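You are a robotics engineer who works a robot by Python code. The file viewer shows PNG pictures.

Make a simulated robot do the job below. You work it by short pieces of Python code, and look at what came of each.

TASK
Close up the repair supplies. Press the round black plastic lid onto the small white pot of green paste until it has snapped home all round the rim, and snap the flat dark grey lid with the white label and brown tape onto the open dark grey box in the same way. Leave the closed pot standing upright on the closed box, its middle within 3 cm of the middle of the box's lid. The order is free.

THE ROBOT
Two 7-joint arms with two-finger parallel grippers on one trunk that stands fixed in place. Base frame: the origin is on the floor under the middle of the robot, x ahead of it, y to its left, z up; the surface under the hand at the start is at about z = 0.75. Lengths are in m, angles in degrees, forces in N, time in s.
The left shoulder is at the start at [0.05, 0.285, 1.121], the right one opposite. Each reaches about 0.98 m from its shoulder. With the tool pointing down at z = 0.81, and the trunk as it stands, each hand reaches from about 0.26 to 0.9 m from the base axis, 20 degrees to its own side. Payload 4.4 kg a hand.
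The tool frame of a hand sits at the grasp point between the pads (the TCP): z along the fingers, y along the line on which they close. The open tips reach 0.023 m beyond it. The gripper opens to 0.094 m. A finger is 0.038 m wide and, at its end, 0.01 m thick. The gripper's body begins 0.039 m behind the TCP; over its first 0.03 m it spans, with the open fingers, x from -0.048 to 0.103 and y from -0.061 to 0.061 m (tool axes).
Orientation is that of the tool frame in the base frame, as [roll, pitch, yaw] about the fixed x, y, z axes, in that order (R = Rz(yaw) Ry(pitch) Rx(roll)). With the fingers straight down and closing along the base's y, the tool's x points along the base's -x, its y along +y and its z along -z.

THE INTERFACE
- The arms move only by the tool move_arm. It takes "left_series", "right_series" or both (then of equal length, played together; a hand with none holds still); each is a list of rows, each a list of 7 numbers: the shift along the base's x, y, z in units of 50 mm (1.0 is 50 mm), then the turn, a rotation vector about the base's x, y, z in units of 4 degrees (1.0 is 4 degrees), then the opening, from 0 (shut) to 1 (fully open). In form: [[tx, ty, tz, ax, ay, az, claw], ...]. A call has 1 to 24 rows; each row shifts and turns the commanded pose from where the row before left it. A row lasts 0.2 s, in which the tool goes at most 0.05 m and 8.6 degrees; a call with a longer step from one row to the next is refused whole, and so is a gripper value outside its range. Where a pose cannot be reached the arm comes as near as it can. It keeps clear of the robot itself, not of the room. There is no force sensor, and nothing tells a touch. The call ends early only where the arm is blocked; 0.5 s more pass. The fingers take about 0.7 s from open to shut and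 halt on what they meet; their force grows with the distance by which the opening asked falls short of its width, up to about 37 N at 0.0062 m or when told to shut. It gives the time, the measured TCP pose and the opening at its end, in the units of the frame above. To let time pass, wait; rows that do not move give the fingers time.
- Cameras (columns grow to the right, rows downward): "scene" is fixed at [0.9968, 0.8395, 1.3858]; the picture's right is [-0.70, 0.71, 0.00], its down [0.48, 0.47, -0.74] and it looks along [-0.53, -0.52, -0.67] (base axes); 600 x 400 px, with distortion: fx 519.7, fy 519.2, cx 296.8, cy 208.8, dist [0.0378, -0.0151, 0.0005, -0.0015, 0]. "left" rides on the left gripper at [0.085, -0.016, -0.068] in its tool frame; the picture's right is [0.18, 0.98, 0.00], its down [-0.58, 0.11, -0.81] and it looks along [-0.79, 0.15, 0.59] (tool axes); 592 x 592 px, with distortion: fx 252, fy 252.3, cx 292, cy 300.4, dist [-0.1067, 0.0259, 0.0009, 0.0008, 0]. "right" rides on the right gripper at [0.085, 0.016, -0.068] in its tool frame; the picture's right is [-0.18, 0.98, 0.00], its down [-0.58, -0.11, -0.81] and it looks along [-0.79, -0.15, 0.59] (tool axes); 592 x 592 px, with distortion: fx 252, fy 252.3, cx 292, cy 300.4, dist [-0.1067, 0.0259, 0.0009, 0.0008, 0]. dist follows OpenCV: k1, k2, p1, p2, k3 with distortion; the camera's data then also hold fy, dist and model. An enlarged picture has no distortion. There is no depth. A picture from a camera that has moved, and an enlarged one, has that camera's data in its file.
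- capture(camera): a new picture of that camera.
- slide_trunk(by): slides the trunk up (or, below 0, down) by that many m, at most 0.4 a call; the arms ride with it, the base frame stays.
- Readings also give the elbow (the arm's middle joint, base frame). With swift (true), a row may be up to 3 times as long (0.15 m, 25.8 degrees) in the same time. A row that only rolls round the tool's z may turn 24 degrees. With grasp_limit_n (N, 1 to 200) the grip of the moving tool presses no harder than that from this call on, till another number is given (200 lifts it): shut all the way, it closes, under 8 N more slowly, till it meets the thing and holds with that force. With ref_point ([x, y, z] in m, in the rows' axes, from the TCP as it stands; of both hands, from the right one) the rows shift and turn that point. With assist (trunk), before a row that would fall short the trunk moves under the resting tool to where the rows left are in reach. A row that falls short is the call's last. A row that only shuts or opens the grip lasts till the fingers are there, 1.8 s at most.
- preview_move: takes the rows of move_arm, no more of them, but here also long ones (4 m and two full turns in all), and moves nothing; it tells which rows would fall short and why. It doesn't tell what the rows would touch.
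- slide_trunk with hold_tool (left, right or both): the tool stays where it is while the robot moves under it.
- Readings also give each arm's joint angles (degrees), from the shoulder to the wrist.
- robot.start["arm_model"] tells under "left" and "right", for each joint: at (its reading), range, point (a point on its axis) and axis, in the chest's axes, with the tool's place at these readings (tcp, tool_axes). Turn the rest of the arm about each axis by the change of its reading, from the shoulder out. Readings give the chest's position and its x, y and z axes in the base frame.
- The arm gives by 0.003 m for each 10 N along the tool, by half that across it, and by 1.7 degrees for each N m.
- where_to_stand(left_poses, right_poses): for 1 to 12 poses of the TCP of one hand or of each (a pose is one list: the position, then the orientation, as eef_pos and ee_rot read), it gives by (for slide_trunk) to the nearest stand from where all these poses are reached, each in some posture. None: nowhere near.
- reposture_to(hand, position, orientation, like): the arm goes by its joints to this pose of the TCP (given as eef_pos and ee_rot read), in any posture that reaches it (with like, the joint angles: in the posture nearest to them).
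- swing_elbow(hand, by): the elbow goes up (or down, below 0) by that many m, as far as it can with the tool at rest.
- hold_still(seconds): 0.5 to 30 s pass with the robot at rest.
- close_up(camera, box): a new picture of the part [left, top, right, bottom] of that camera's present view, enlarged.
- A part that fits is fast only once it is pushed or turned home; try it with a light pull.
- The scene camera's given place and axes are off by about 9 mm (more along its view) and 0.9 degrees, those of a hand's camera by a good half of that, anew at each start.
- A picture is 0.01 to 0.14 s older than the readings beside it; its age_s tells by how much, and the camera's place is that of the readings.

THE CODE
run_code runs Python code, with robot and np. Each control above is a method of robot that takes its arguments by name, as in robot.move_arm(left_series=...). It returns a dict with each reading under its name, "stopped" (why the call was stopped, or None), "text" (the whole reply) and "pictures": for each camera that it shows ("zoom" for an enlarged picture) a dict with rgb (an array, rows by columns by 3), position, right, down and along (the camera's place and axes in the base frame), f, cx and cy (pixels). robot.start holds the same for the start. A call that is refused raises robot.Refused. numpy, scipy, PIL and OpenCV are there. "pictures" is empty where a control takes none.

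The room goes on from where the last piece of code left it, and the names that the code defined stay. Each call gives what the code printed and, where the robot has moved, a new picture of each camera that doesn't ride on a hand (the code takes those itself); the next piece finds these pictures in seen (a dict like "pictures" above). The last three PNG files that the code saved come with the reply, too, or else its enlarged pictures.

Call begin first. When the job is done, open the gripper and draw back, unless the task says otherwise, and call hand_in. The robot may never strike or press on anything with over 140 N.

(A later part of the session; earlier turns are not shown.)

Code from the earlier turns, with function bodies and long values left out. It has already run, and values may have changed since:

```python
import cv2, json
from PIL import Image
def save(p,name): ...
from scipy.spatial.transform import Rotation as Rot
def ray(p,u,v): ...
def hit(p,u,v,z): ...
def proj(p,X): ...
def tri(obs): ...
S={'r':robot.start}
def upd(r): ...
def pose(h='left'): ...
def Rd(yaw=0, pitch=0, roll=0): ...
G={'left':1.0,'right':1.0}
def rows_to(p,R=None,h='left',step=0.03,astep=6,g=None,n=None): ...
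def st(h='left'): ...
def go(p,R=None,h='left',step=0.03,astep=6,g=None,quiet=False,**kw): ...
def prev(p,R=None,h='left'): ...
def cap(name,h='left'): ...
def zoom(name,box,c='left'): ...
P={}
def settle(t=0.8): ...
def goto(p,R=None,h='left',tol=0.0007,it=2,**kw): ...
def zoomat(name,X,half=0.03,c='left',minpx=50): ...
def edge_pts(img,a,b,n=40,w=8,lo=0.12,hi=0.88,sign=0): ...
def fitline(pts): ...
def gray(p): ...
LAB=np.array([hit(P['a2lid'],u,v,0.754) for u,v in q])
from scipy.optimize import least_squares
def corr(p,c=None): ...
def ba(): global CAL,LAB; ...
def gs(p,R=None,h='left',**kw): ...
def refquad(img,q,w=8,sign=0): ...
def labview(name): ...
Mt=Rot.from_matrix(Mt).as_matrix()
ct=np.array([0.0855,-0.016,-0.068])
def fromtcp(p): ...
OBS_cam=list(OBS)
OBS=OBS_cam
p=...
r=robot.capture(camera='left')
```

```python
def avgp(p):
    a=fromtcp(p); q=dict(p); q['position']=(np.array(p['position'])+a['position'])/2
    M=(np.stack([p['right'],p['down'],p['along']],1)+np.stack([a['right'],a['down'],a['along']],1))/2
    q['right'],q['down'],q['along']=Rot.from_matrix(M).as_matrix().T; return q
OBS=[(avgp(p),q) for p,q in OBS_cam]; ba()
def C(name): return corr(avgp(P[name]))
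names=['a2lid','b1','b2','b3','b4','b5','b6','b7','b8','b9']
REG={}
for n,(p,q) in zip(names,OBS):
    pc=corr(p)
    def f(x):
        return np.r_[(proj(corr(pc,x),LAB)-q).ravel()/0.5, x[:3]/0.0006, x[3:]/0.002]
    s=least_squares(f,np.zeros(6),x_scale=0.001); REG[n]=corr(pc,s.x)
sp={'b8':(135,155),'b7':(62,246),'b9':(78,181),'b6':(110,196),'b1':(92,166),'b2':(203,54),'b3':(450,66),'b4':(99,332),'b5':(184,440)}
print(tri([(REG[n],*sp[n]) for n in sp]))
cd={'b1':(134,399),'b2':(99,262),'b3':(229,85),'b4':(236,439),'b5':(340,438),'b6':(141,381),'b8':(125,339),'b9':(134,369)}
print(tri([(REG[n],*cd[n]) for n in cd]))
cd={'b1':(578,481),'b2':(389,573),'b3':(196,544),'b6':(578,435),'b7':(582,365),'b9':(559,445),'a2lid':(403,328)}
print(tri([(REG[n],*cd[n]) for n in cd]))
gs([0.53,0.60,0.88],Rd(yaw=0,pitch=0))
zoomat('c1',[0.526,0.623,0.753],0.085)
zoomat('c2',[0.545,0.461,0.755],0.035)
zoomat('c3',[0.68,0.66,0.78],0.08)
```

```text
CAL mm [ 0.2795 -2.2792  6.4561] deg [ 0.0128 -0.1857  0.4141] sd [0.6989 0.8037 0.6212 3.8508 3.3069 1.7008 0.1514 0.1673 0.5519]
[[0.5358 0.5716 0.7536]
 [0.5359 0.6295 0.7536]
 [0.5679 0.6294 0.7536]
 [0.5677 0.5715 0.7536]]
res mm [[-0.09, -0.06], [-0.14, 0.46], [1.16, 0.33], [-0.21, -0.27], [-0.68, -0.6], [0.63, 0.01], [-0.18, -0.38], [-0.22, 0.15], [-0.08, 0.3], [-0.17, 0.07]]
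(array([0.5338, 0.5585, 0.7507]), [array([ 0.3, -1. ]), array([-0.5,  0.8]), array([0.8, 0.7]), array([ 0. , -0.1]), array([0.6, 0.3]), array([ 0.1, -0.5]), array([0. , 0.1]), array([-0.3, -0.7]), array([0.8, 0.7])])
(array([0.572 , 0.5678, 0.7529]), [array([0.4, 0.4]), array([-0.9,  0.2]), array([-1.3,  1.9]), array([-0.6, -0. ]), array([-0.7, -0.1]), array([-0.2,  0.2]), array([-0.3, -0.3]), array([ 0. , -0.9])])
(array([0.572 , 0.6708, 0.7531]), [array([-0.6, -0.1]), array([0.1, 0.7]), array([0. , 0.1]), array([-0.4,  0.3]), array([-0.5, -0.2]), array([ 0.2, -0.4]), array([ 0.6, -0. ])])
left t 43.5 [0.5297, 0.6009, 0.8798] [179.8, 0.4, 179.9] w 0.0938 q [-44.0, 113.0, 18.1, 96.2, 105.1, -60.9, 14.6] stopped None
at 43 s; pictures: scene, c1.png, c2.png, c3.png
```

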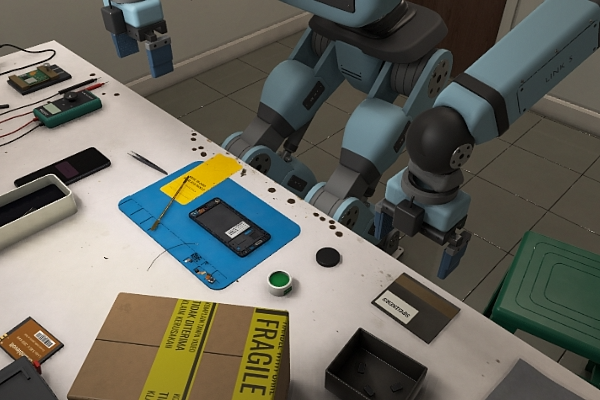

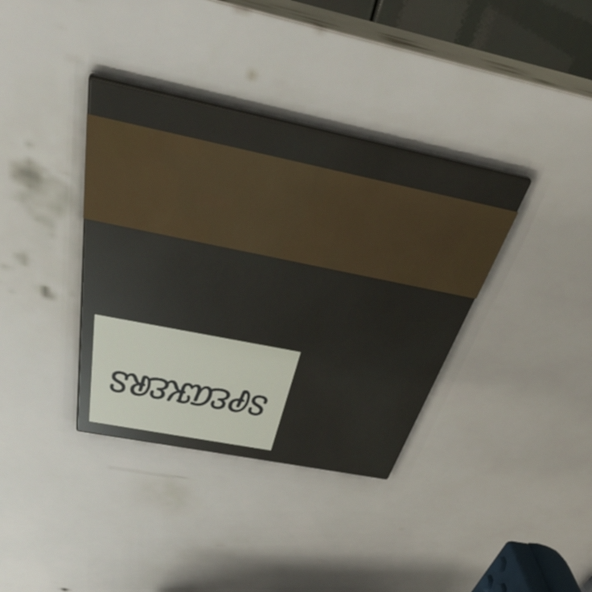

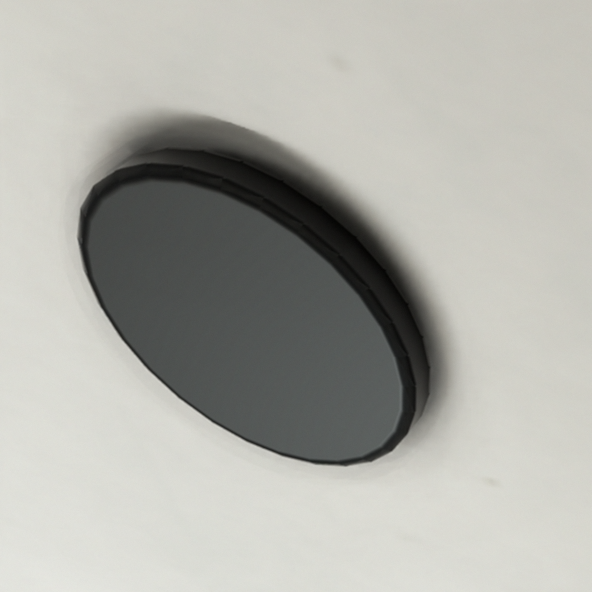

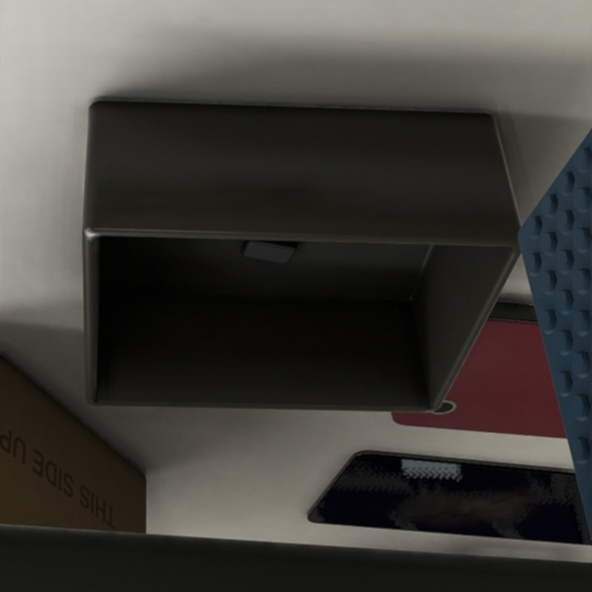

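```python
q=refquad(gray(P['c1']),np.array([[90,74],[531,179],[387,478],[78,430]]),w=5,sign=-1); print(q)
FL=np.array([hit(C('c1'),u,v,0.753) for u,v in q]); print(FL, FL.mean(0), [np.linalg.norm(FL[i]-FL[i-1]) for i in range(4)])
q=refquad(gray(P['c1']),np.array([[95,315],[301,352],[271,450],[89,421]]),w=5,sign=1)
print(np.array([hit(C('c1'),u,v,0.7536) for u,v in q])-LAB)
print(tri([(C('c3'),86,232),(C('a2box'),119,232)]))
print(tri([(C('c3'),520,243),(C('a2box'),493,246)]))
print(tri([(C('c3'),88,404),(C('a2box'),72,455)]))
print(hit(C('c3'),91,102,0.7505),hit(C('c3'),494,114,0.7505))
gs([0.68,0.655,0.89],Rd(yaw=0,pitch=10)); zoomat('d1',[0.68,0.655,0.78],0.085); cap('d1f')
gs([0.68,0.655,0.89],Rd(yaw=-83,pitch=0)); zoomat('d2',[0.68,0.655,0.78],0.085)
```

```text
[[ 87.7791  73.1131]
 [534.3675 178.4624]
 [386.1476 478.941 ]
 [ 75.7366 430.3469]]
[[0.4871 0.5682 0.753 ]
 [0.4875 0.6719 0.753 ]
 [0.572  0.6707 0.753 ]
 [0.5716 0.5679 0.753 ]] [0.5296 0.6197 0.753 ] [np.float64(0.08449646791795729), np.float64(0.10368556773403431), np.float64(0.08449925444213921), np.float64(0.10287319427497334)]
[[-0.0004  0.0002 -0.    ]
 [-0.0003  0.0003 -0.    ]
 [-0.0002  0.0001 -0.    ]
 [-0.0004  0.0002 -0.    ]]
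(array([0.6434, 0.6005, 0.791 ]), [array([0.9, 0.5]), array([-0.7, -0.5])])
(array([0.6292, 0.6988, 0.7924]), [array([1.1, 0.8]), array([-1.1, -0.6])])
(array([0.7222, 0.6099, 0.792 ]), [array([0.4, 0.3]), array([-0.4, -0.2])])
[0.6431 0.5999 0.7505] [0.6302 0.7006 0.7505]
left t 46.4 [0.6753, 0.6517, 0.8904] [180.0, -10.4, -179.9] w 0.0938 q [-66.6, 146.6, 1.6, 52.4, 159.2, -68.3, -19.8] stopped None
left t 50.6 [0.681, 0.6562, 0.8905] [179.9, 0.5, 97.2] w 0.0938 q [-66.9, 132.1, 27.3, 58.5, 131.1, -63.4, -91.1] stopped None
at 51 s; pictures: scene, d1.png, d1f.png, d2.png
```

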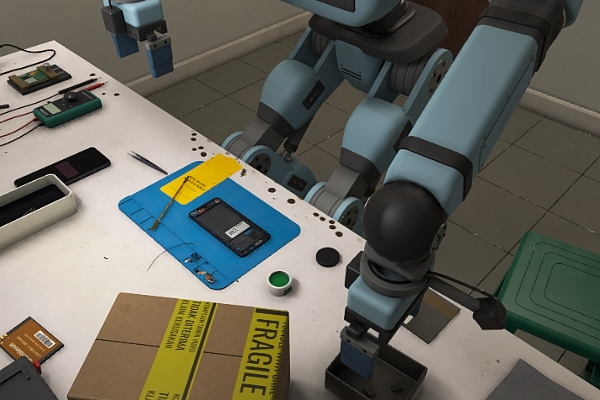

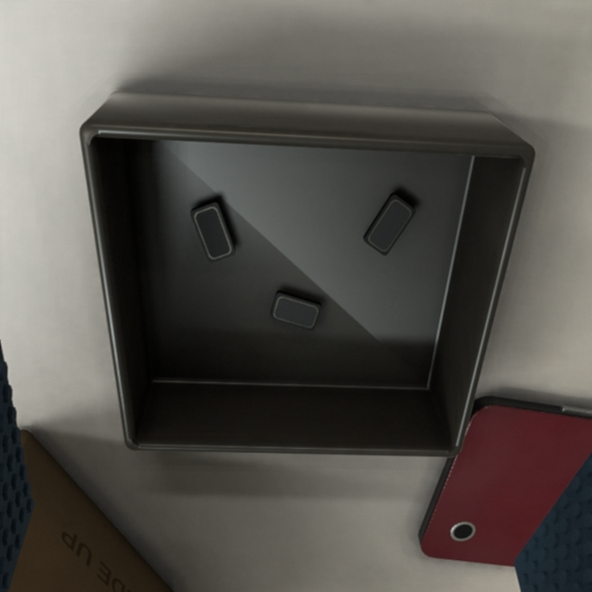

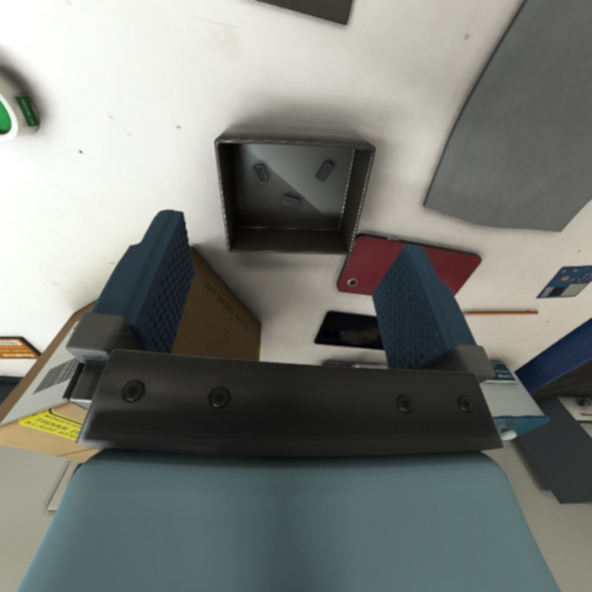

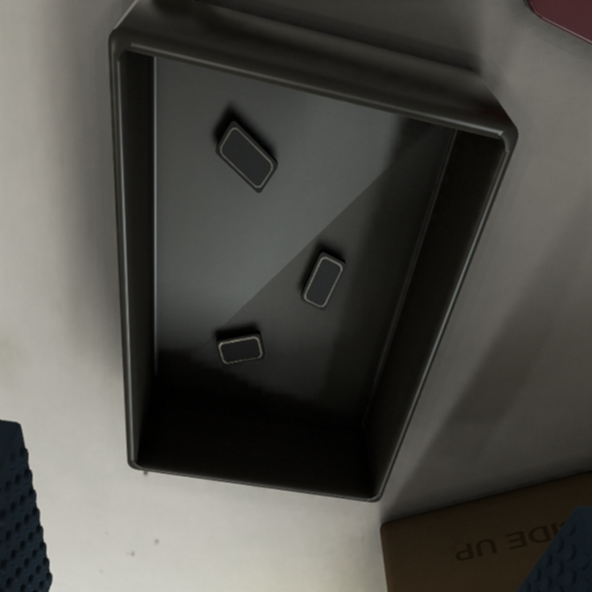

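```python
AM=robot.start['arm_model']['left']
def fk(q,h='left',chest=np.array([0,0,1.121])):
    A=robot.start['arm_model'][h]; R=Rot.identity(); t=np.zeros(3); pts=[]
    for i in range(7):
        a=np.array(A['axis'][i]); a=a/np.linalg.norm(a); p=np.array(A['point'][i]); pts.append(R.apply(p)+t+chest)
        Ri=Rot.from_rotvec(a*np.radians(q[i]-A['at'][i])); ti=p-Ri.apply(p)
        t=R.apply(ti)+t; R=R*Ri
    return R.apply(A['tcp'])+t+chest, R*Rot.from_matrix(np.array(A['tool_axes']).T), pts
print(fk(S['r']['left_joint angles'])[0], fk(S['r']['left_joint angles'])[1].as_euler('xyz',degrees=True))
rng=np.array(AM['range'])
def ik(p,R,q0):
    def f(q):
        t,Rr,_=fk(q); return np.r_[(t-p)*1000,(Rr*R.inv()).as_rotvec(degrees=True)*5,(q-q0)*0.01]
    s=least_squares(f,np.clip(q0,rng[:,0]+1,rng[:,1]-1),bounds=(rng[:,0],rng[:,1])); return s.x.round(1),np.abs(s.fun[:6]).max().round(2),fk(s.x)[2][3]
q0=np.array([85,55,-95,75,90,-80,-30.])
for p,y in [([0.5,0.55,1.0],-45),([0.53,0.62,0.773],-90),([0.675,0.655,0.815],-83),([0.545,0.46,0.775],0),([0.645,0.45,0.8],0),([0.675,0.655,0.83],0)]:
    print(p,y,ik(np.array(p),Rd(y),q0))
```

```text
[0.6809 0.6551 0.8892] [179.8505   0.5213  97.2219]
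[0.5, 0.55, 1.0] -45 (array([ 94. ,  81.8, -88.6, 106.3,  92. , -94.9, -20.4]), np.float64(0.0), array([0.1295, 0.6978, 1.127 ]))
[0.53, 0.62, 0.773] -90 (array([  77.3,   75.9, -100.4,   88.7,   87.2,  -67.2,  -76.3]), np.float64(0.0), array([0.1673, 0.6876, 1.0908]))
[0.675, 0.655, 0.815] -83 (array([ 79.5,  57.6, -94.5,  56.8,  92.6, -75.7, -83.9]), np.float64(0.0), array([0.2876, 0.6288, 1.0751]))
[0.545, 0.46, 0.775] 0 (array([ 76. ,  66.7, -98. , 100.3,  80.3, -70.5,  35.6]), np.float64(0.0), array([0.228 , 0.6629, 1.0735]))
[0.645, 0.45, 0.8] 0 (array([ 79.4,  55.5, -96.5,  83.7,  85.5, -74.3,  29.1]), np.float64(0.0), array([0.2995, 0.6198, 1.0719]))
[0.675, 0.655, 0.83] 0 (array([ 81.1,  58.1, -95.1,  57.6,  92.8, -76.8,  -0.6]), np.float64(0.0), array([0.2857, 0.631 , 1.0824]))
at 51 s; pictures: none, as the robot has not moved
```

```python
gs([0.66,0.65,0.95],Rd(-83))
gs([0.48,0.57,1.04],Rd(-45))
print(robot.swing_elbow(hand='left',by=-0.08)['text'][:420])
e=Rd(-45).as_euler('xyz',degrees=True)
try:
    r=upd(robot.reposture_to(hand='left',position=[0.48,0.57,1.04],orientation=list(e),like=[94,82,-88,106,92,-97,-20])); print(r['text'])
except robot.Refused as ex: print('refused',ex)
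```

```text
left t 52.6 [0.6599, 0.6497, 0.9493] [-179.8, 0.2, 96.7] w 0.0938 q [-56.6, 130.0, 23.6, 65.5, 128.5, -66.9, -88.5] stopped None
left t 55.7 [0.4819, 0.5678, 1.0397] [179.8, -0.2, 134.9] w 0.0938 q [-11.3, 125.6, -4.4, 106.4, 121.1, -66.0, -33.0] stopped None
time_s: 56.9
left_eef_pos: [0.4818, 0.5675, 1.0401]
left_ee_rot: [179.8, -0.2, 134.9]
left_grip_width: 0.0938
left_joint angles: [-11.7, 112.8, 6.3, 106.4, 109.7, -78.3, -27.0]
left_elbow: [0.1054, 0.6722, 1.2739]
right_eef_pos: [0.5871, 0.0571, 0.9911]
right_ee_rot: [180.0, 0.0, 179.9]
right_grip_width: 0.0941
right_joint angles: [89.7, 8.1, -85.1, 83.7, -90.8, 94.8, -104.3]
right_elbow: [0.4695, -0.3242, 1.1191]
tr
time_s: 61.9
left_eef_pos: [0.4803, 0.5707, 1.0393]
left_ee_rot: [179.9, 0.2, 135.0]
left_grip_width: 0.0938
left_joint angles: [54.9, 83.2, -43.6, 107.2, 89.7, -101.9, -22.7]
left_elbow: [0.1096, 0.7036, 1.12]
right_eef_pos: [0.5873, 0.0574, 0.9908]
right_ee_rot: [180.0, 0.0, 179.9]
right_grip_width: 0.0941
right_joint angles: [87.1, 8.1, -84.7, 83.9, -93.4, 94.6, -104.4]
right_elbow: [0.4707, -0.3234, 1.124]
trunk travel left (down, up): [-0.2, 0.363]
chest position: [-0.0005, -0.0004, 1.1419]
chest axes: [[1.0, 0.0, -0.0001], [0.0, 1.0, 0.0], [0.0001, 0.0, 1.0]]
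at 62 s; pictures: scene
```

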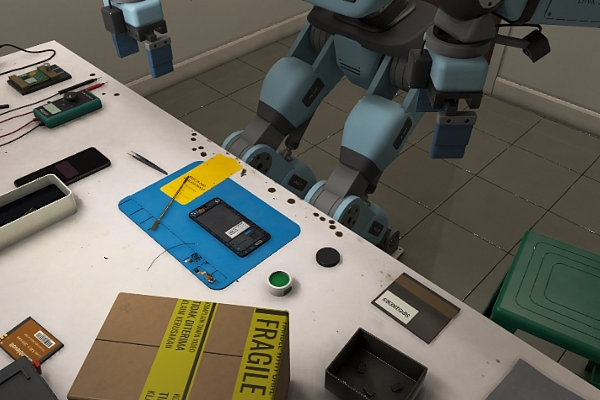

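```python
CMD={'p':np.array([0.48,0.57,1.04]),'R':Rd(-45)}
HIST=[]
def mv(p=None,R=None,step=0.03,astep=6,g=None,n=None,wait=0.8,quiet=False,**kw):
    p=CMD['p'] if p is None else np.array(p,float); R=CMD['R'] if R is None else R
    dp=p-CMD['p']; rv=(R*CMD['R'].inv()).as_rotvec(degrees=True)
    if n is None: n=int(max(1,np.ceil(np.linalg.norm(dp)/step-1e-6),np.ceil(np.linalg.norm(rv)/astep-1e-6)))
    if g is not None: G['left']=g
    rows=[[float(x) for x in list(dp/n/0.05)+list(rv/n/4)+[G['left']]] for i in range(n)]
    while rows:
        r=upd(robot.move_arm(left_series=rows[:24],**kw)); rows=rows[24:]
        if r['stopped']: print('STOP',r['text'][:600]); break
    CMD['p']=p;CMD['R']=R
    stp=r['stopped']
    if wait: r=settle(wait)
    p0,R0=pose(); e=(p0-p)*1000; ea=(R0*R.inv()).as_rotvec(degrees=True); HIST.append((p,e,ea))
    if not quiet: print('t',r['time_s'],'cmd',p,'err mm',e.round(1),'deg',ea.round(2),'w',r['left_grip_width'],'q',r['left_joint angles'])
    return stp
mv([0.62,0.65,0.90],Rd(7)); zoomat('d3',[0.676,0.655,0.78],0.085)
mv([0.70,0.655,0.87],Rd(7)); zoomat('d4',[0.676,0.655,0.78],0.085)
mv([0.676,0.67,0.87],Rd(-83)); zoomat('d5',[0.676,0.655,0.78],0.085)
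```

```text
t 64.9 cmd [0.62 0.65 0.9 ] err mm [ 0.4  0.9 -1.4] deg [-0.11  0.09 -0.2 ] w 0.0938 q [54.4, 63.4, -46.6, 73.4, 72.4, -95.7, 10.0]
t 66.7 cmd [0.7   0.655 0.87 ] err mm [ 0.  -1.5 -0.3] deg [-0.11  0.09 -0.2 ] w 0.0938 q [63.0, 50.7, -49.3, 52.6, 65.1, -94.3, 1.7]
t 70.9 cmd [0.676 0.67  0.87 ] err mm [-0.6 -1.5 -0.6] deg [ 0. -0. -0.] w 0.0938 q [63.0, 55.5, -54.1, 56.6, 70.4, -92.3, -87.0]
at 71 s; pictures: scene, d3.png, d4.png, d5.png
```

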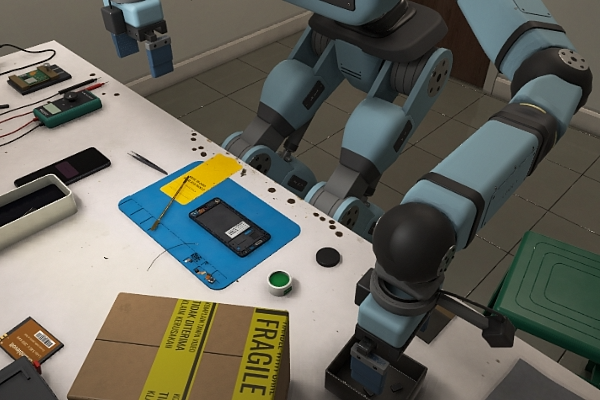

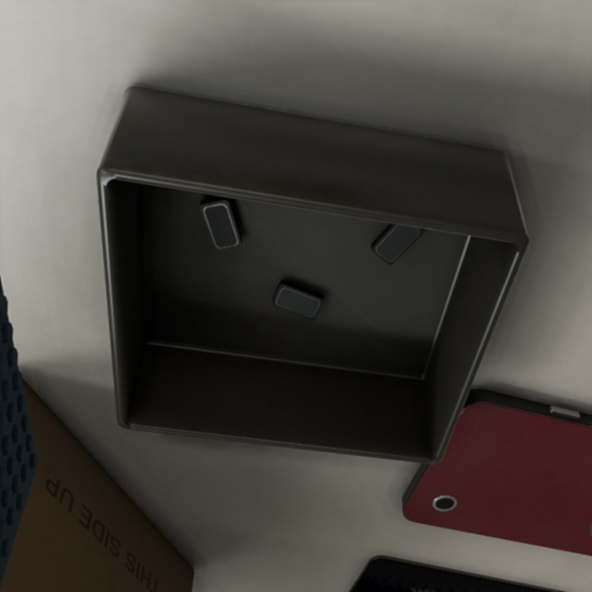

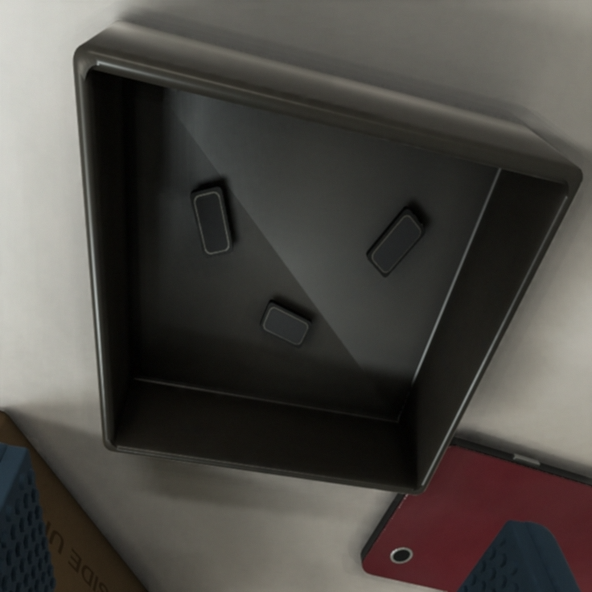

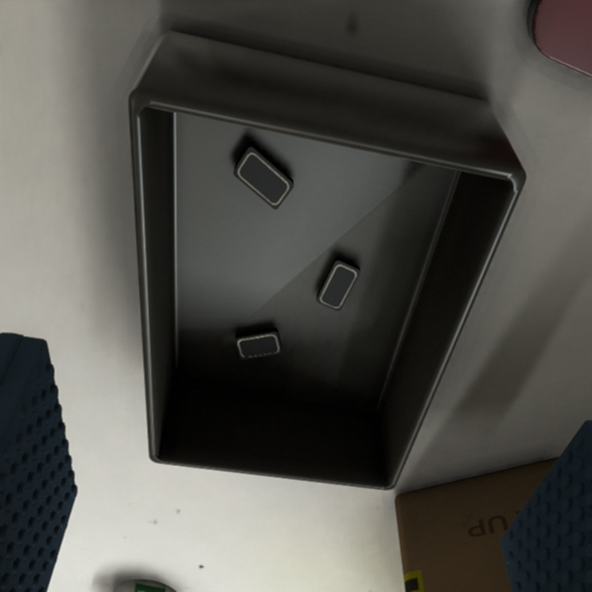

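```python
def rect(cx,cy,yaw,a,b,z):
    c,s=np.cos(np.radians(yaw)),np.sin(np.radians(yaw))
    L=np.array([[-a,-b],[-a,b],[a,b],[a,-b]])/2
    return np.c_[cx+c*L[:,0]-s*L[:,1],cy+s*L[:,0]+c*L[:,1],np.full(4,z)]
# hand-picked outer rim corners, order: (-x,-y),(-x,+y),(+x,+y),(+x,-y)
BQ={'d1':[(79,126),(536,147),(458,457),(126,448)],'d3':[(96,167),(531,238),(439,465),(119,428)],'d4':[(72,48),(586,172),(421,496),(105,450)],
    'd2':[(129,468),(108,32),(521,130),(381,503)],'d5':[(150,462),(129,95),(527,174),(391,491)]}
ED={}
for n,q in BQ.items():
    q=np.array(q,float); near=0 if n in('d1','d3','d4') else 1
    for i in range(4):
        if i==near: continue
        pts=edge_pts(gray(P[n]),q[i],q[(i+1)%4],w=4,sign=-1,hi=0.7 if (n in('d1','d3','d4') and i==1) else 0.88,lo=0.2)
        ED[n,i]=pts
def dline(pc,A,B,pts):
    a,b=proj(pc,[A,B]); t=(b-a)/np.linalg.norm(b-a); return (pts-a)@np.array([-t[1],t[0]])
def f(x):
    X=rect(*x); return np.concatenate([dline(C(n),X[i],X[(i+1)%4],pts)[::3] for (n,i),pts in ED.items()])
s=least_squares(f,[0.676,0.655,7,0.08,0.10,0.792],x_scale=[.001,.001,1,.001,.001,.001],loss='soft_l1'); BX=s.x; print(BX)
X=rect(*BX)
for (n,i),pts in ED.items(): print(n,i,np.median(dline(C(n),X[i],X[(i+1)%4],pts)).round(1),end=' | ')
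def draw(n,polys,out=None,pc=None,gain=1.0):
    im=np.clip(np.array(P[n]['rgb']).astype(float)*gain,0,255).astype(np.uint8).copy(); pc=pc or C(n)
    for X,col in polys: cv2.polylines(im,[(proj(pc,X)*16).round().astype(np.int32)],True,col,1,cv2.LINE_AA,4)
    if out: Image.fromarray(im).save(out)
    return im
ims=[draw(n,[(X,(255,0,0)),(rect(*BX[:5],0.7505),(0,255,0))],gain=1.5) for n in ['d1','d3','d2','d5']]
Image.fromarray(np.vstack([np.hstack(ims[:2]),np.hstack(ims[2:])])).save('o.png')
```

```text
[0.6765 0.6555 6.972  0.0828 0.1018 0.7916]
d1 1 -0.4 | d1 2 1.4 | d1 3 0.3 | d3 1 1.1 | d3 2 1.0 | d3 3 -1.2 | d4 1 -0.3 | d4 2 -0.6 | d4 3 1.1 | d2 0 1.6 | d2 2 -2.6 | d2 3 0.3 | d5 0 -2.0 | d5 2 0.1 | d5 3 -1.9 |
at 71 s; pictures: o.png
```

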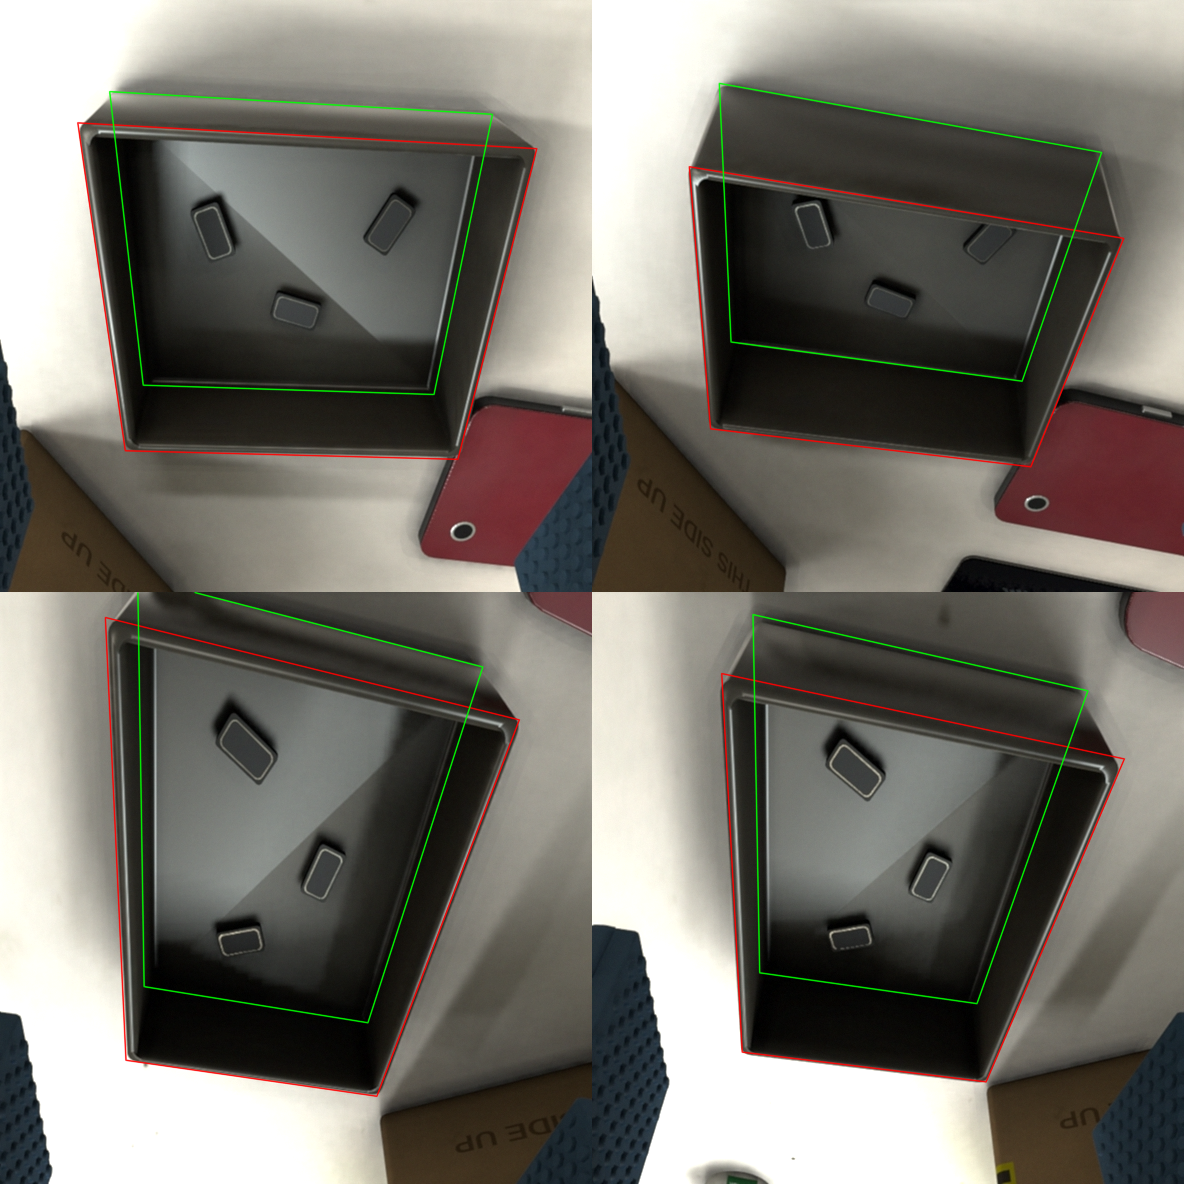

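```python
mv([0.5296,0.6194,0.87],Rd(-90))
mv([0.5296,0.6194,0.79],step=0.02)
cap('e1')
zoom('e1s',[365,250,475,350],'scene')
```

```text
t 73.3 cmd [0.5296 0.6194 0.87  ] err mm [ 0.4  2.1 -0.5] deg [-0.1  0.3  0.2] w 0.0938 q [47.6, 77.2, -52.7, 92.8, 81.3, -86.4, -76.9]
t 75.2 cmd [0.5296 0.6194 0.79  ] err mm [-0.2  0.  -1.7] deg [-0.1  0.3  0.2] w 0.0938 q [41.9, 74.4, -55.0, 89.6, 78.4, -78.4, -77.3]
at 75 s; pictures: scene, e1.png, e1s.png
```

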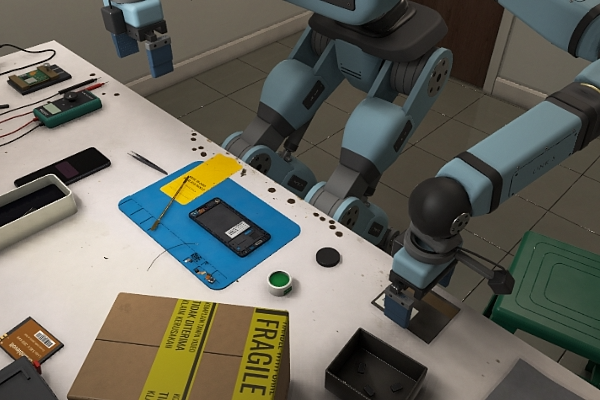

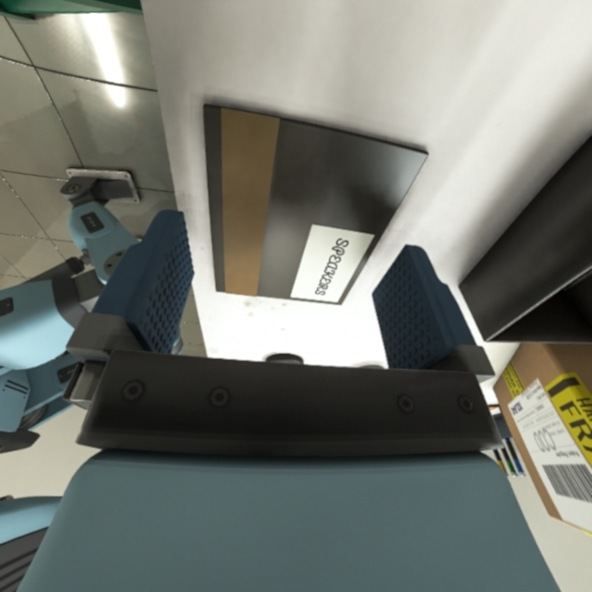

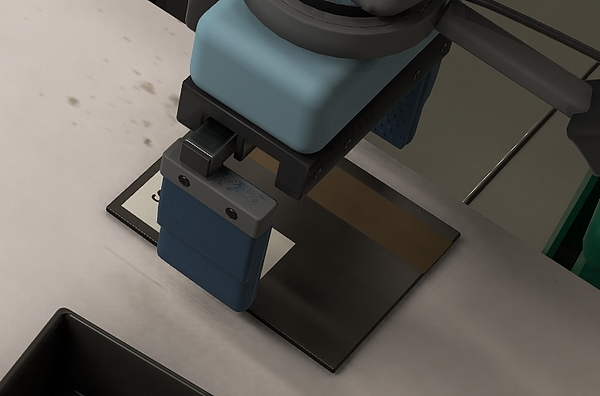

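```python
def T(n,pts):
    t,R=P[n]['tcp']; return t+R.apply(np.array(pts,float))
def CT(n): return corr(fromtcp(P[n]))
def fingers(n,w):
    return [(T(n,[[-.019,s*w/2,.023],[.019,s*w/2,.023],[.019,s*w/2,-.02],[-.019,s*w/2,-.02]]),(0,255,0)) for s in(1,-1)]
zoom('e1a',[100,180,240,320]); zoom('e1b',[340,220,480,360])
FLr=rect(0.5296,0.6194,-0.1,0.0845,0.1033,0.753)
ims=[draw(n,fingers(n,0.0938)+[(FLr,(255,0,0))],pc=CT(n),gain=1.6) for n in['e1a','e1b']]
Image.fromarray(np.hstack(ims)).save('o.png')
```

```text
at 75 s; pictures: e1a.png, e1b.png, o.png
```

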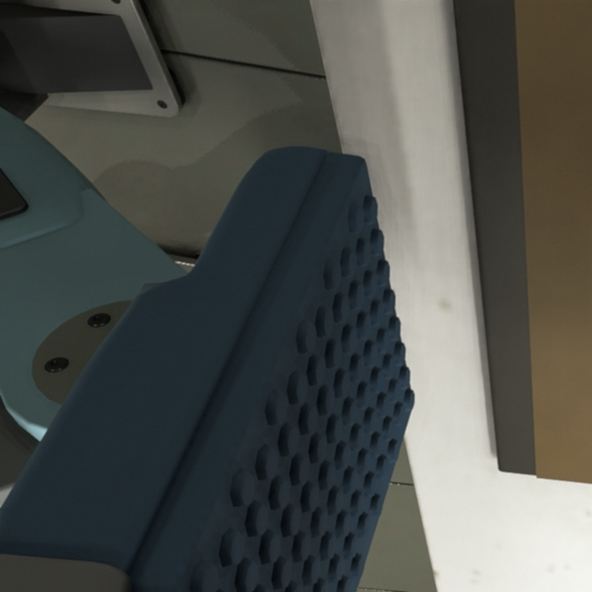

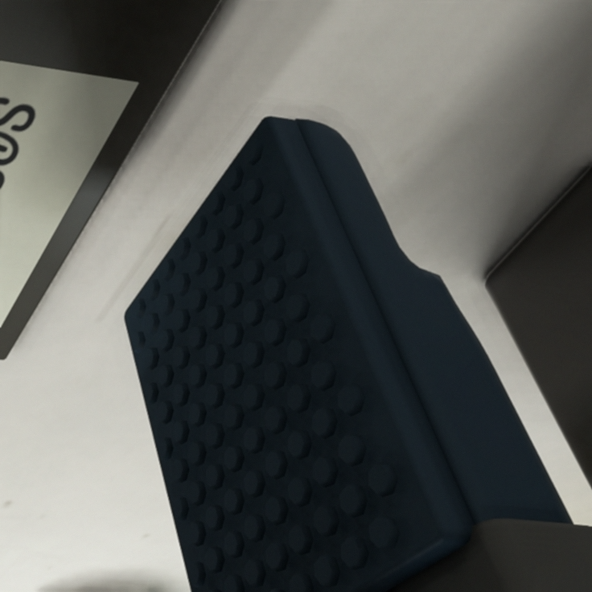

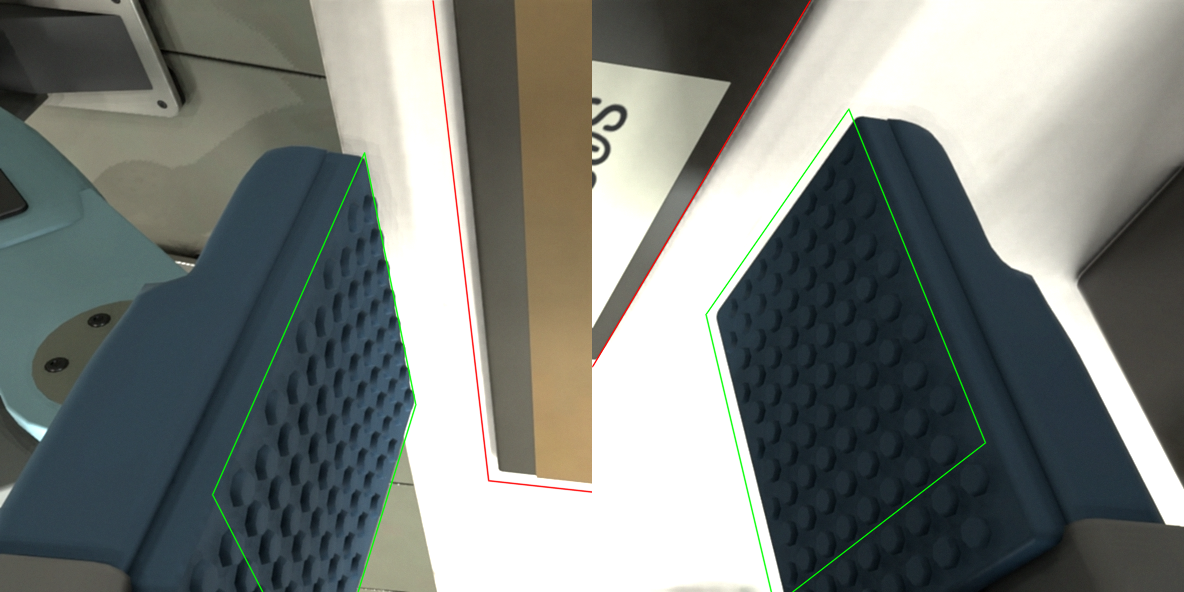

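```python
def labpose(name='lp',X=None):
    X=LAB if X is None else X
    p=zoomat(name,X.mean(0),half=0.06); pc=CT(name)
    q=refquad(gray(p),proj(pc,X),w=10,sign=1)
    def f(x):
        return np.r_[(proj(corr(pc,x),X)-q).ravel()/0.5, x[:3]/0.003, x[3:]/0.003]
    s=least_squares(f,np.zeros(6),x_scale=0.001); p2=corr(pc,s.x)
    t,R=p['tcp']; M=np.stack([pc['right'],pc['down'],pc['along']],1); M2=np.stack([p2['right'],p2['down'],p2['along']],1)
    dR=M2@M.T; t2=p2['position']+dR@(t-pc['position'])
    print('  by label: tcp',t2,'res',np.abs(s.fun[:8]).max().round(1)); return t2
labpose()
for z in [0.780,0.776,0.774,0.7725,0.771]:
    mv([0.5296,0.6194,z],step=0.005); labpose()
cap('e2'); zoom('e2s',[365,250,475,350],'scene')
```

```text
by label: tcp [0.5284 0.6186 0.79  ] res 0.4
t 76.6 cmd [0.5296 0.6194 0.78  ] err mm [ 1.2  1.3 -1. ] deg [-0.1  0.3  0.2] w 0.0938 q [41.4, 73.9, -55.3, 88.8, 78.1, -77.6, -77.6]
  by label: tcp [0.5287 0.6237 0.7818] res 4.1
t 78.1 cmd [0.5296 0.6194 0.776 ] err mm [-0.6  0.6 -0.3] deg [-0.1  0.3  0.2] w 0.0938 q [43.3, 74.1, -58.1, 88.6, 78.6, -76.6, -77.5]
  by label: tcp [0.5291 0.6195 0.7765] res 0.5
t 79.3 cmd [0.5296 0.6194 0.774 ] err mm [ 0.1  1.6 -0.1] deg [-0.1  0.3  0.2] w 0.0938 q [43.2, 74.0, -58.1, 88.4, 78.6, -76.4, -77.5]
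  by label: tcp [0.5291 0.6195 0.7745] res 0.4
t 80.5 cmd [0.5296 0.6194 0.7725] err mm [0.  1.6 1. ] deg [-0.   0.2  0.2] w 0.0938 q [43.1, 74.0, -58.1, 88.5, 78.5, -76.2, -77.4]
  by label: tcp [0.5291 0.6196 0.7741] res 0.5
t 81.7 cmd [0.5296 0.6194 0.771 ] err mm [0.  1.6 2.3] deg [-0.1 -0.   0.2] w 0.0937 q [43.0, 74.0, -58.1, 88.4, 78.5, -76.0, -77.5]
  by label: tcp [0.529  0.6196 0.7738] res 0.5
at 82 s; pictures: scene, lp.png, e2.png, e2s.png
```

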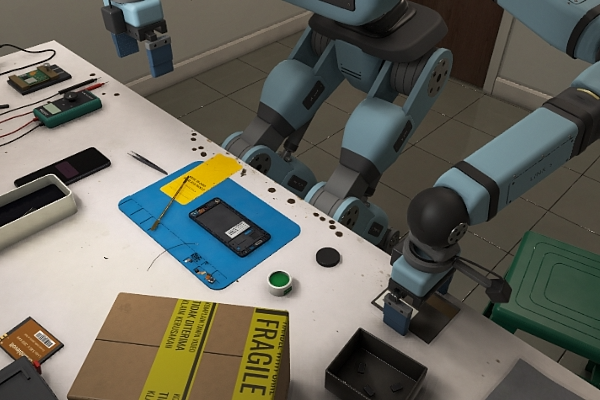

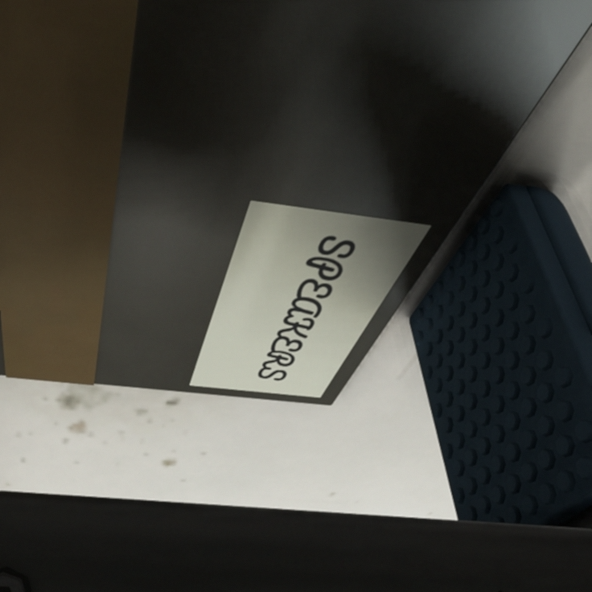

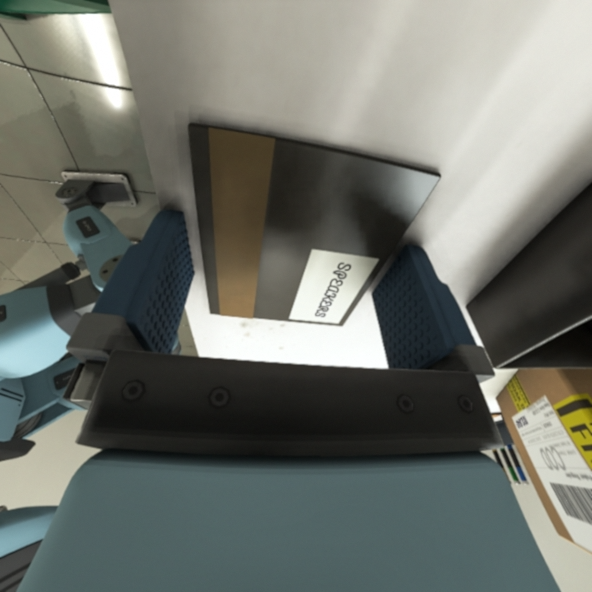

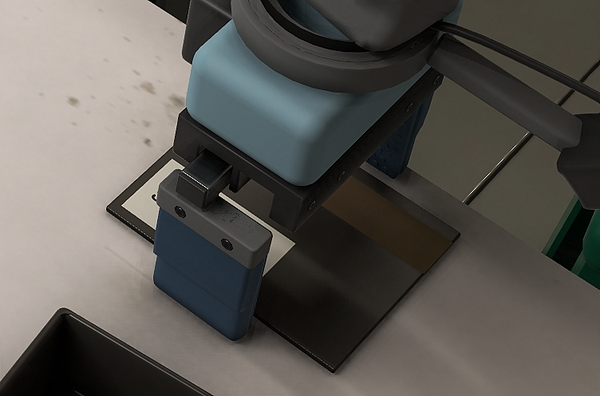

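```python
mv([0.5298,0.6194,0.7733],step=0.005)
mv(g=0.7,n=1,grasp_limit_n=20,wait=1.0)
cap('e3')
zoom('e3s',[365,250,475,350],'scene')
```

```text
t 83.0 cmd [0.5298 0.6194 0.7733] err mm [-0.3  1.7  0.1] deg [-0.1  0.1  0.2] w 0.0938 q [43.0, 74.1, -58.1, 88.5, 78.5, -76.1, -77.4]
t 85.2 cmd [0.5298 0.6194 0.7733] err mm [-0.2  1.6  0.1] deg [-0.1  0.1  0.2] w 0.0842 q [43.0, 74.1, -58.1, 88.5, 78.5, -76.1, -77.4]
at 85 s; pictures: scene, e3.png, e3s.png
```

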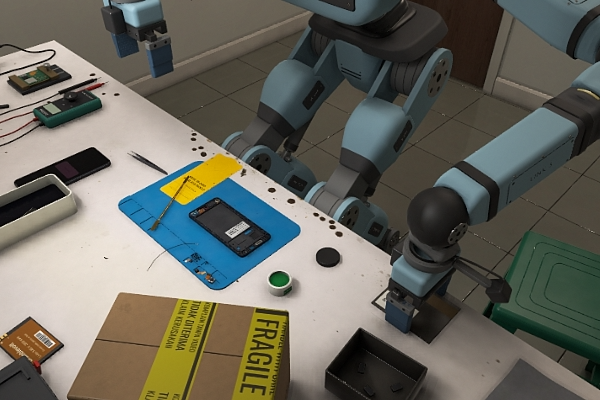

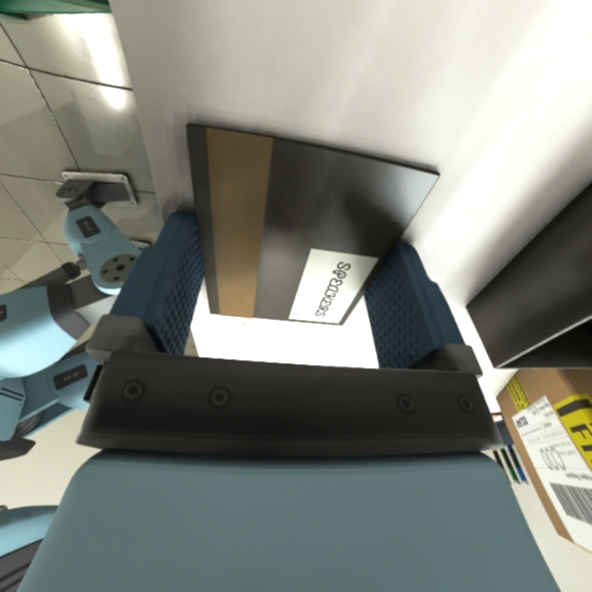

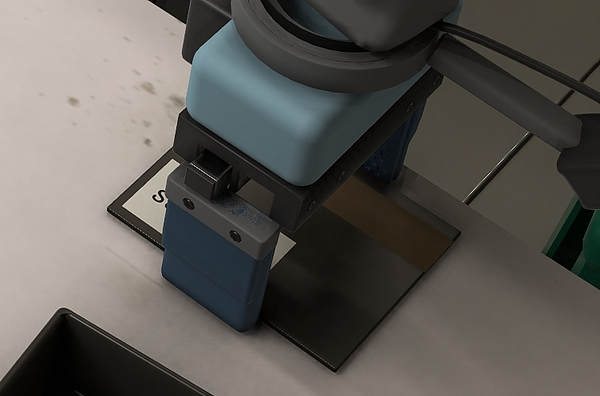

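```python
def heldlid(name='hl'):
    # pose of the label in the tool frame
    t,R=pose()
    p=zoom(name,[170,100,460,390]); pc=CT(name)
    X0=T(name,LABT); q=refquad(gray(p),proj(pc,X0),w=6,sign=1)
    c=X0.mean(0)
    def tr(x): return Rot.from_rotvec(x[3:]).apply(X0-c)+c+x[:3]
    s=least_squares(lambda x:np.r_[(proj(pc,tr(x))-q).ravel()/0.3,x[:3]/0.01,x[3:]/0.1],np.zeros(6),x_scale=0.001)
    print('label shift mm',(s.x[:3]*1000).round(1),'rot',np.degrees(s.x[3:]).round(2),'res',np.abs(s.fun[:8]).max().round(1),'px',q.round(1).tolist())
    return q
LABT=Rd(-90).inv().apply(LAB-np.array([0.5296,0.6196,0.7740]))
q0=heldlid('hl0')
mv([0.5298,0.6194,0.782],step=0.003)
q1=heldlid('hl1')
zoom('e4s',[365,250,475,350],'scene')
```

```text
label shift mm [0.1 0.5 0.3] rot [0.16 0.35 0.01] res 0.2 px [[241.1, 447.4], [283.1, 316.8], [411.2, 333.9], [333.6, 455.7]]
t 87.0 cmd [0.5298 0.6194 0.782 ] err mm [ 0.4  1.1 -0.9] deg [-0.1  0.1  0.2] w 0.0842 q [43.5, 74.4, -57.7, 88.9, 78.7, -77.0, -77.4]
label shift mm [0.1 0.5 0.3] rot [0.17 0.35 0.01] res 0.2 px [[241.1, 447.4], [283.1, 316.9], [411.2, 333.9], [333.7, 455.7]]
at 87 s; pictures: scene, hl0.png, hl1.png, e4s.png
```

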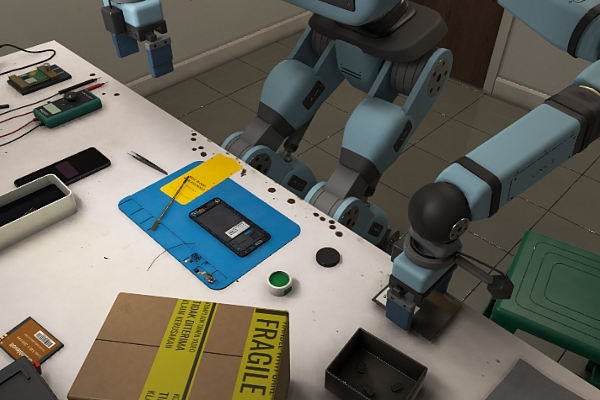

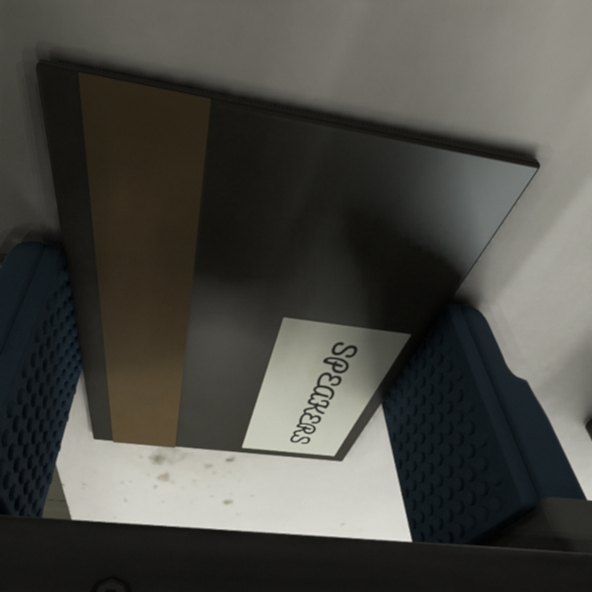

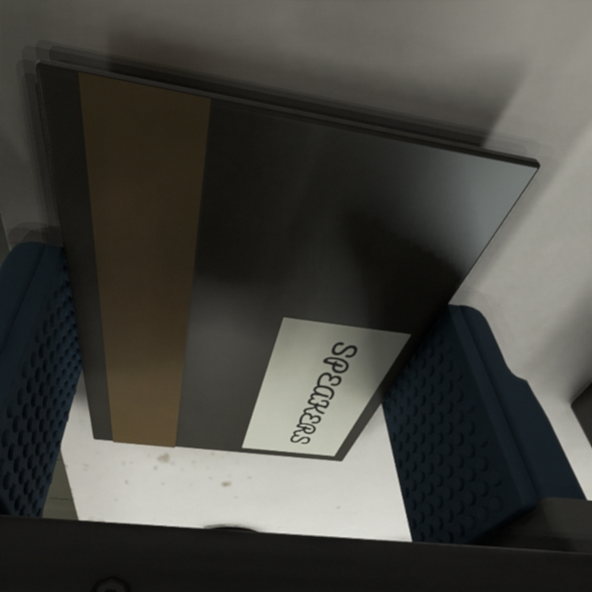

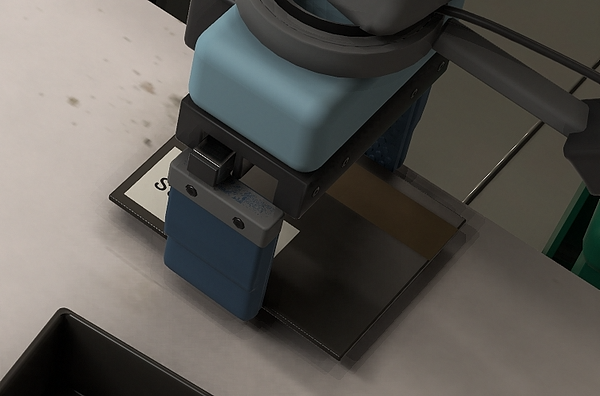

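```python
mv([0.5298,0.6194,0.845],step=0.012,wait=0)
mv([0.6765,0.6555,0.845],Rd(-83),step=0.015,wait=0)
mv([0.6765,0.6555,0.828],step=0.006)
heldlid('hl2')
cap('f1'); zoom('f1z',[150,80,480,410])
zoom('f1s',[315,315,440,400],'scene')
def boxpolys(): return [(rect(*BX),(255,0,0)),(rect(*BX[:5],0.7505),(0,255,0))]
draw('f1z',boxpolys(),'o.png',gain=1.6);
```

```text
t 88.5 cmd [0.5298 0.6194 0.845 ] err mm [0.2 0.8 1.8] deg [-0.1  0.1  0.2] w 0.0842 q [47.0, 76.8, -54.7, 92.2, 80.7, -83.5, -76.8]
t 91.2 cmd [0.6765 0.6555 0.845 ] err mm [ 0.7 -1.1 -0.5] deg [ 0.01 -0.1  -0.1 ] w 0.0842 q [61.7, 55.3, -56.4, 57.9, 71.6, -89.6, -85.2]
t 92.8 cmd [0.6765 0.6555 0.828 ] err mm [0.1 0.5 0.2] deg [ 0.01 -0.1  -0.1 ] w 0.0842 q [60.4, 55.0, -56.4, 57.2, 71.5, -88.1, -85.6]
label shift mm [0.  0.5 0.2] rot [0.13 0.3  0.07] res 0.7 px [[241.0, 447.4], [283.1, 316.9], [411.1, 334.0], [333.9, 455.7]]
at 93 s; pictures: scene, f1z.png, f1s.png, o.png
```

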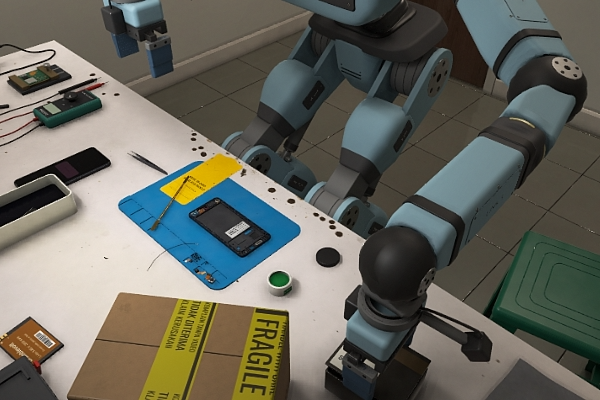

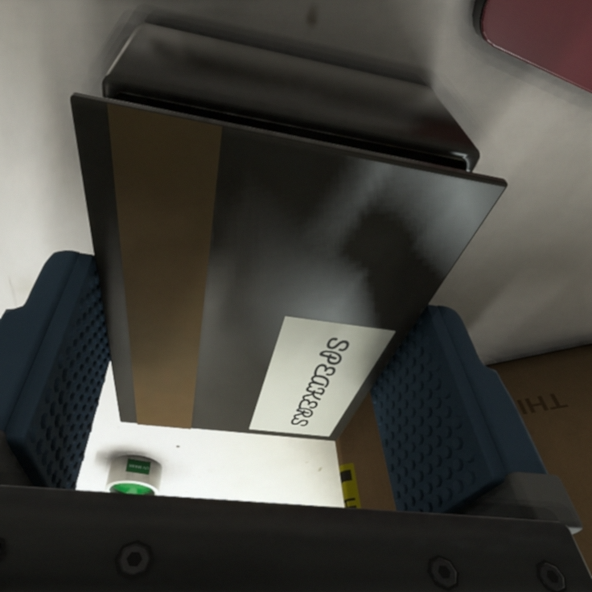

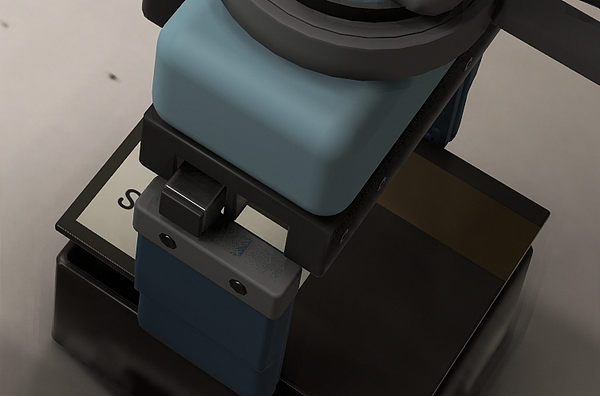

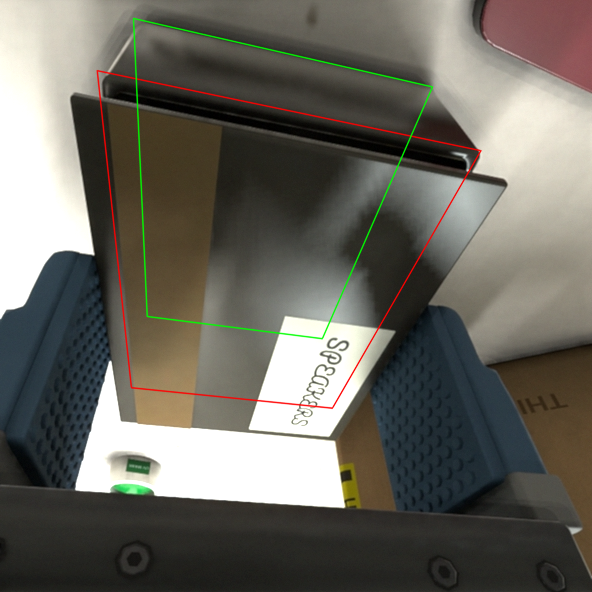

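```python
pc=C('f1z'); 
ql=refquad(gray(P['f1z']),np.array([[285,317],[395,330],[329,436],[249,429]]),w=4,sign=1)[[3,0,1,2]]
# label pose by PnP, level
def f(x):
    c=np.array([0.5296,0.6194,0.7536]); X=Rot.from_euler('z',x[3],degrees=True).apply(LAB-c)+x[:3]; return (proj(pc,X)-ql).ravel()
s=least_squares(f,[0.6765,0.6555,0.8075,7],x_scale=[.001,.001,.001,1]); print(s.x,s.fun.round(1))
print(np.array([hit(pc,u,v,s.x[2]-0.0006) for u,v in [(71,96),(507,184),(334,440),(121,422)]]).mean(0))
mv([0.6765,0.6555,0.819],step=0.003)
zoom('f2z',[150,80,480,410])
zoom('f2s',[315,315,440,400],'scene')
im=draw('f2z',boxpolys(),gain=1.6)
Image.fromarray(im[:300]).resize((1184,600),Image.LANCZOS).save('o.png')
```

```text
[0.6755 0.6552 0.8079 6.9579] [ 0.2  0.1  0.  -0.4 -0.2  0.2 -0.   0.2]
[0.6758 0.6551 0.8073]
t 94.5 cmd [0.6765 0.6555 0.819 ] err mm [-0.8 -0.5 -0.3] deg [ 0.01 -0.1  -0.1 ] w 0.0842 q [59.8, 54.7, -56.4, 56.6, 71.4, -87.3, -85.8]
at 95 s; pictures: scene, f2z.png, f2s.png, o.png
```

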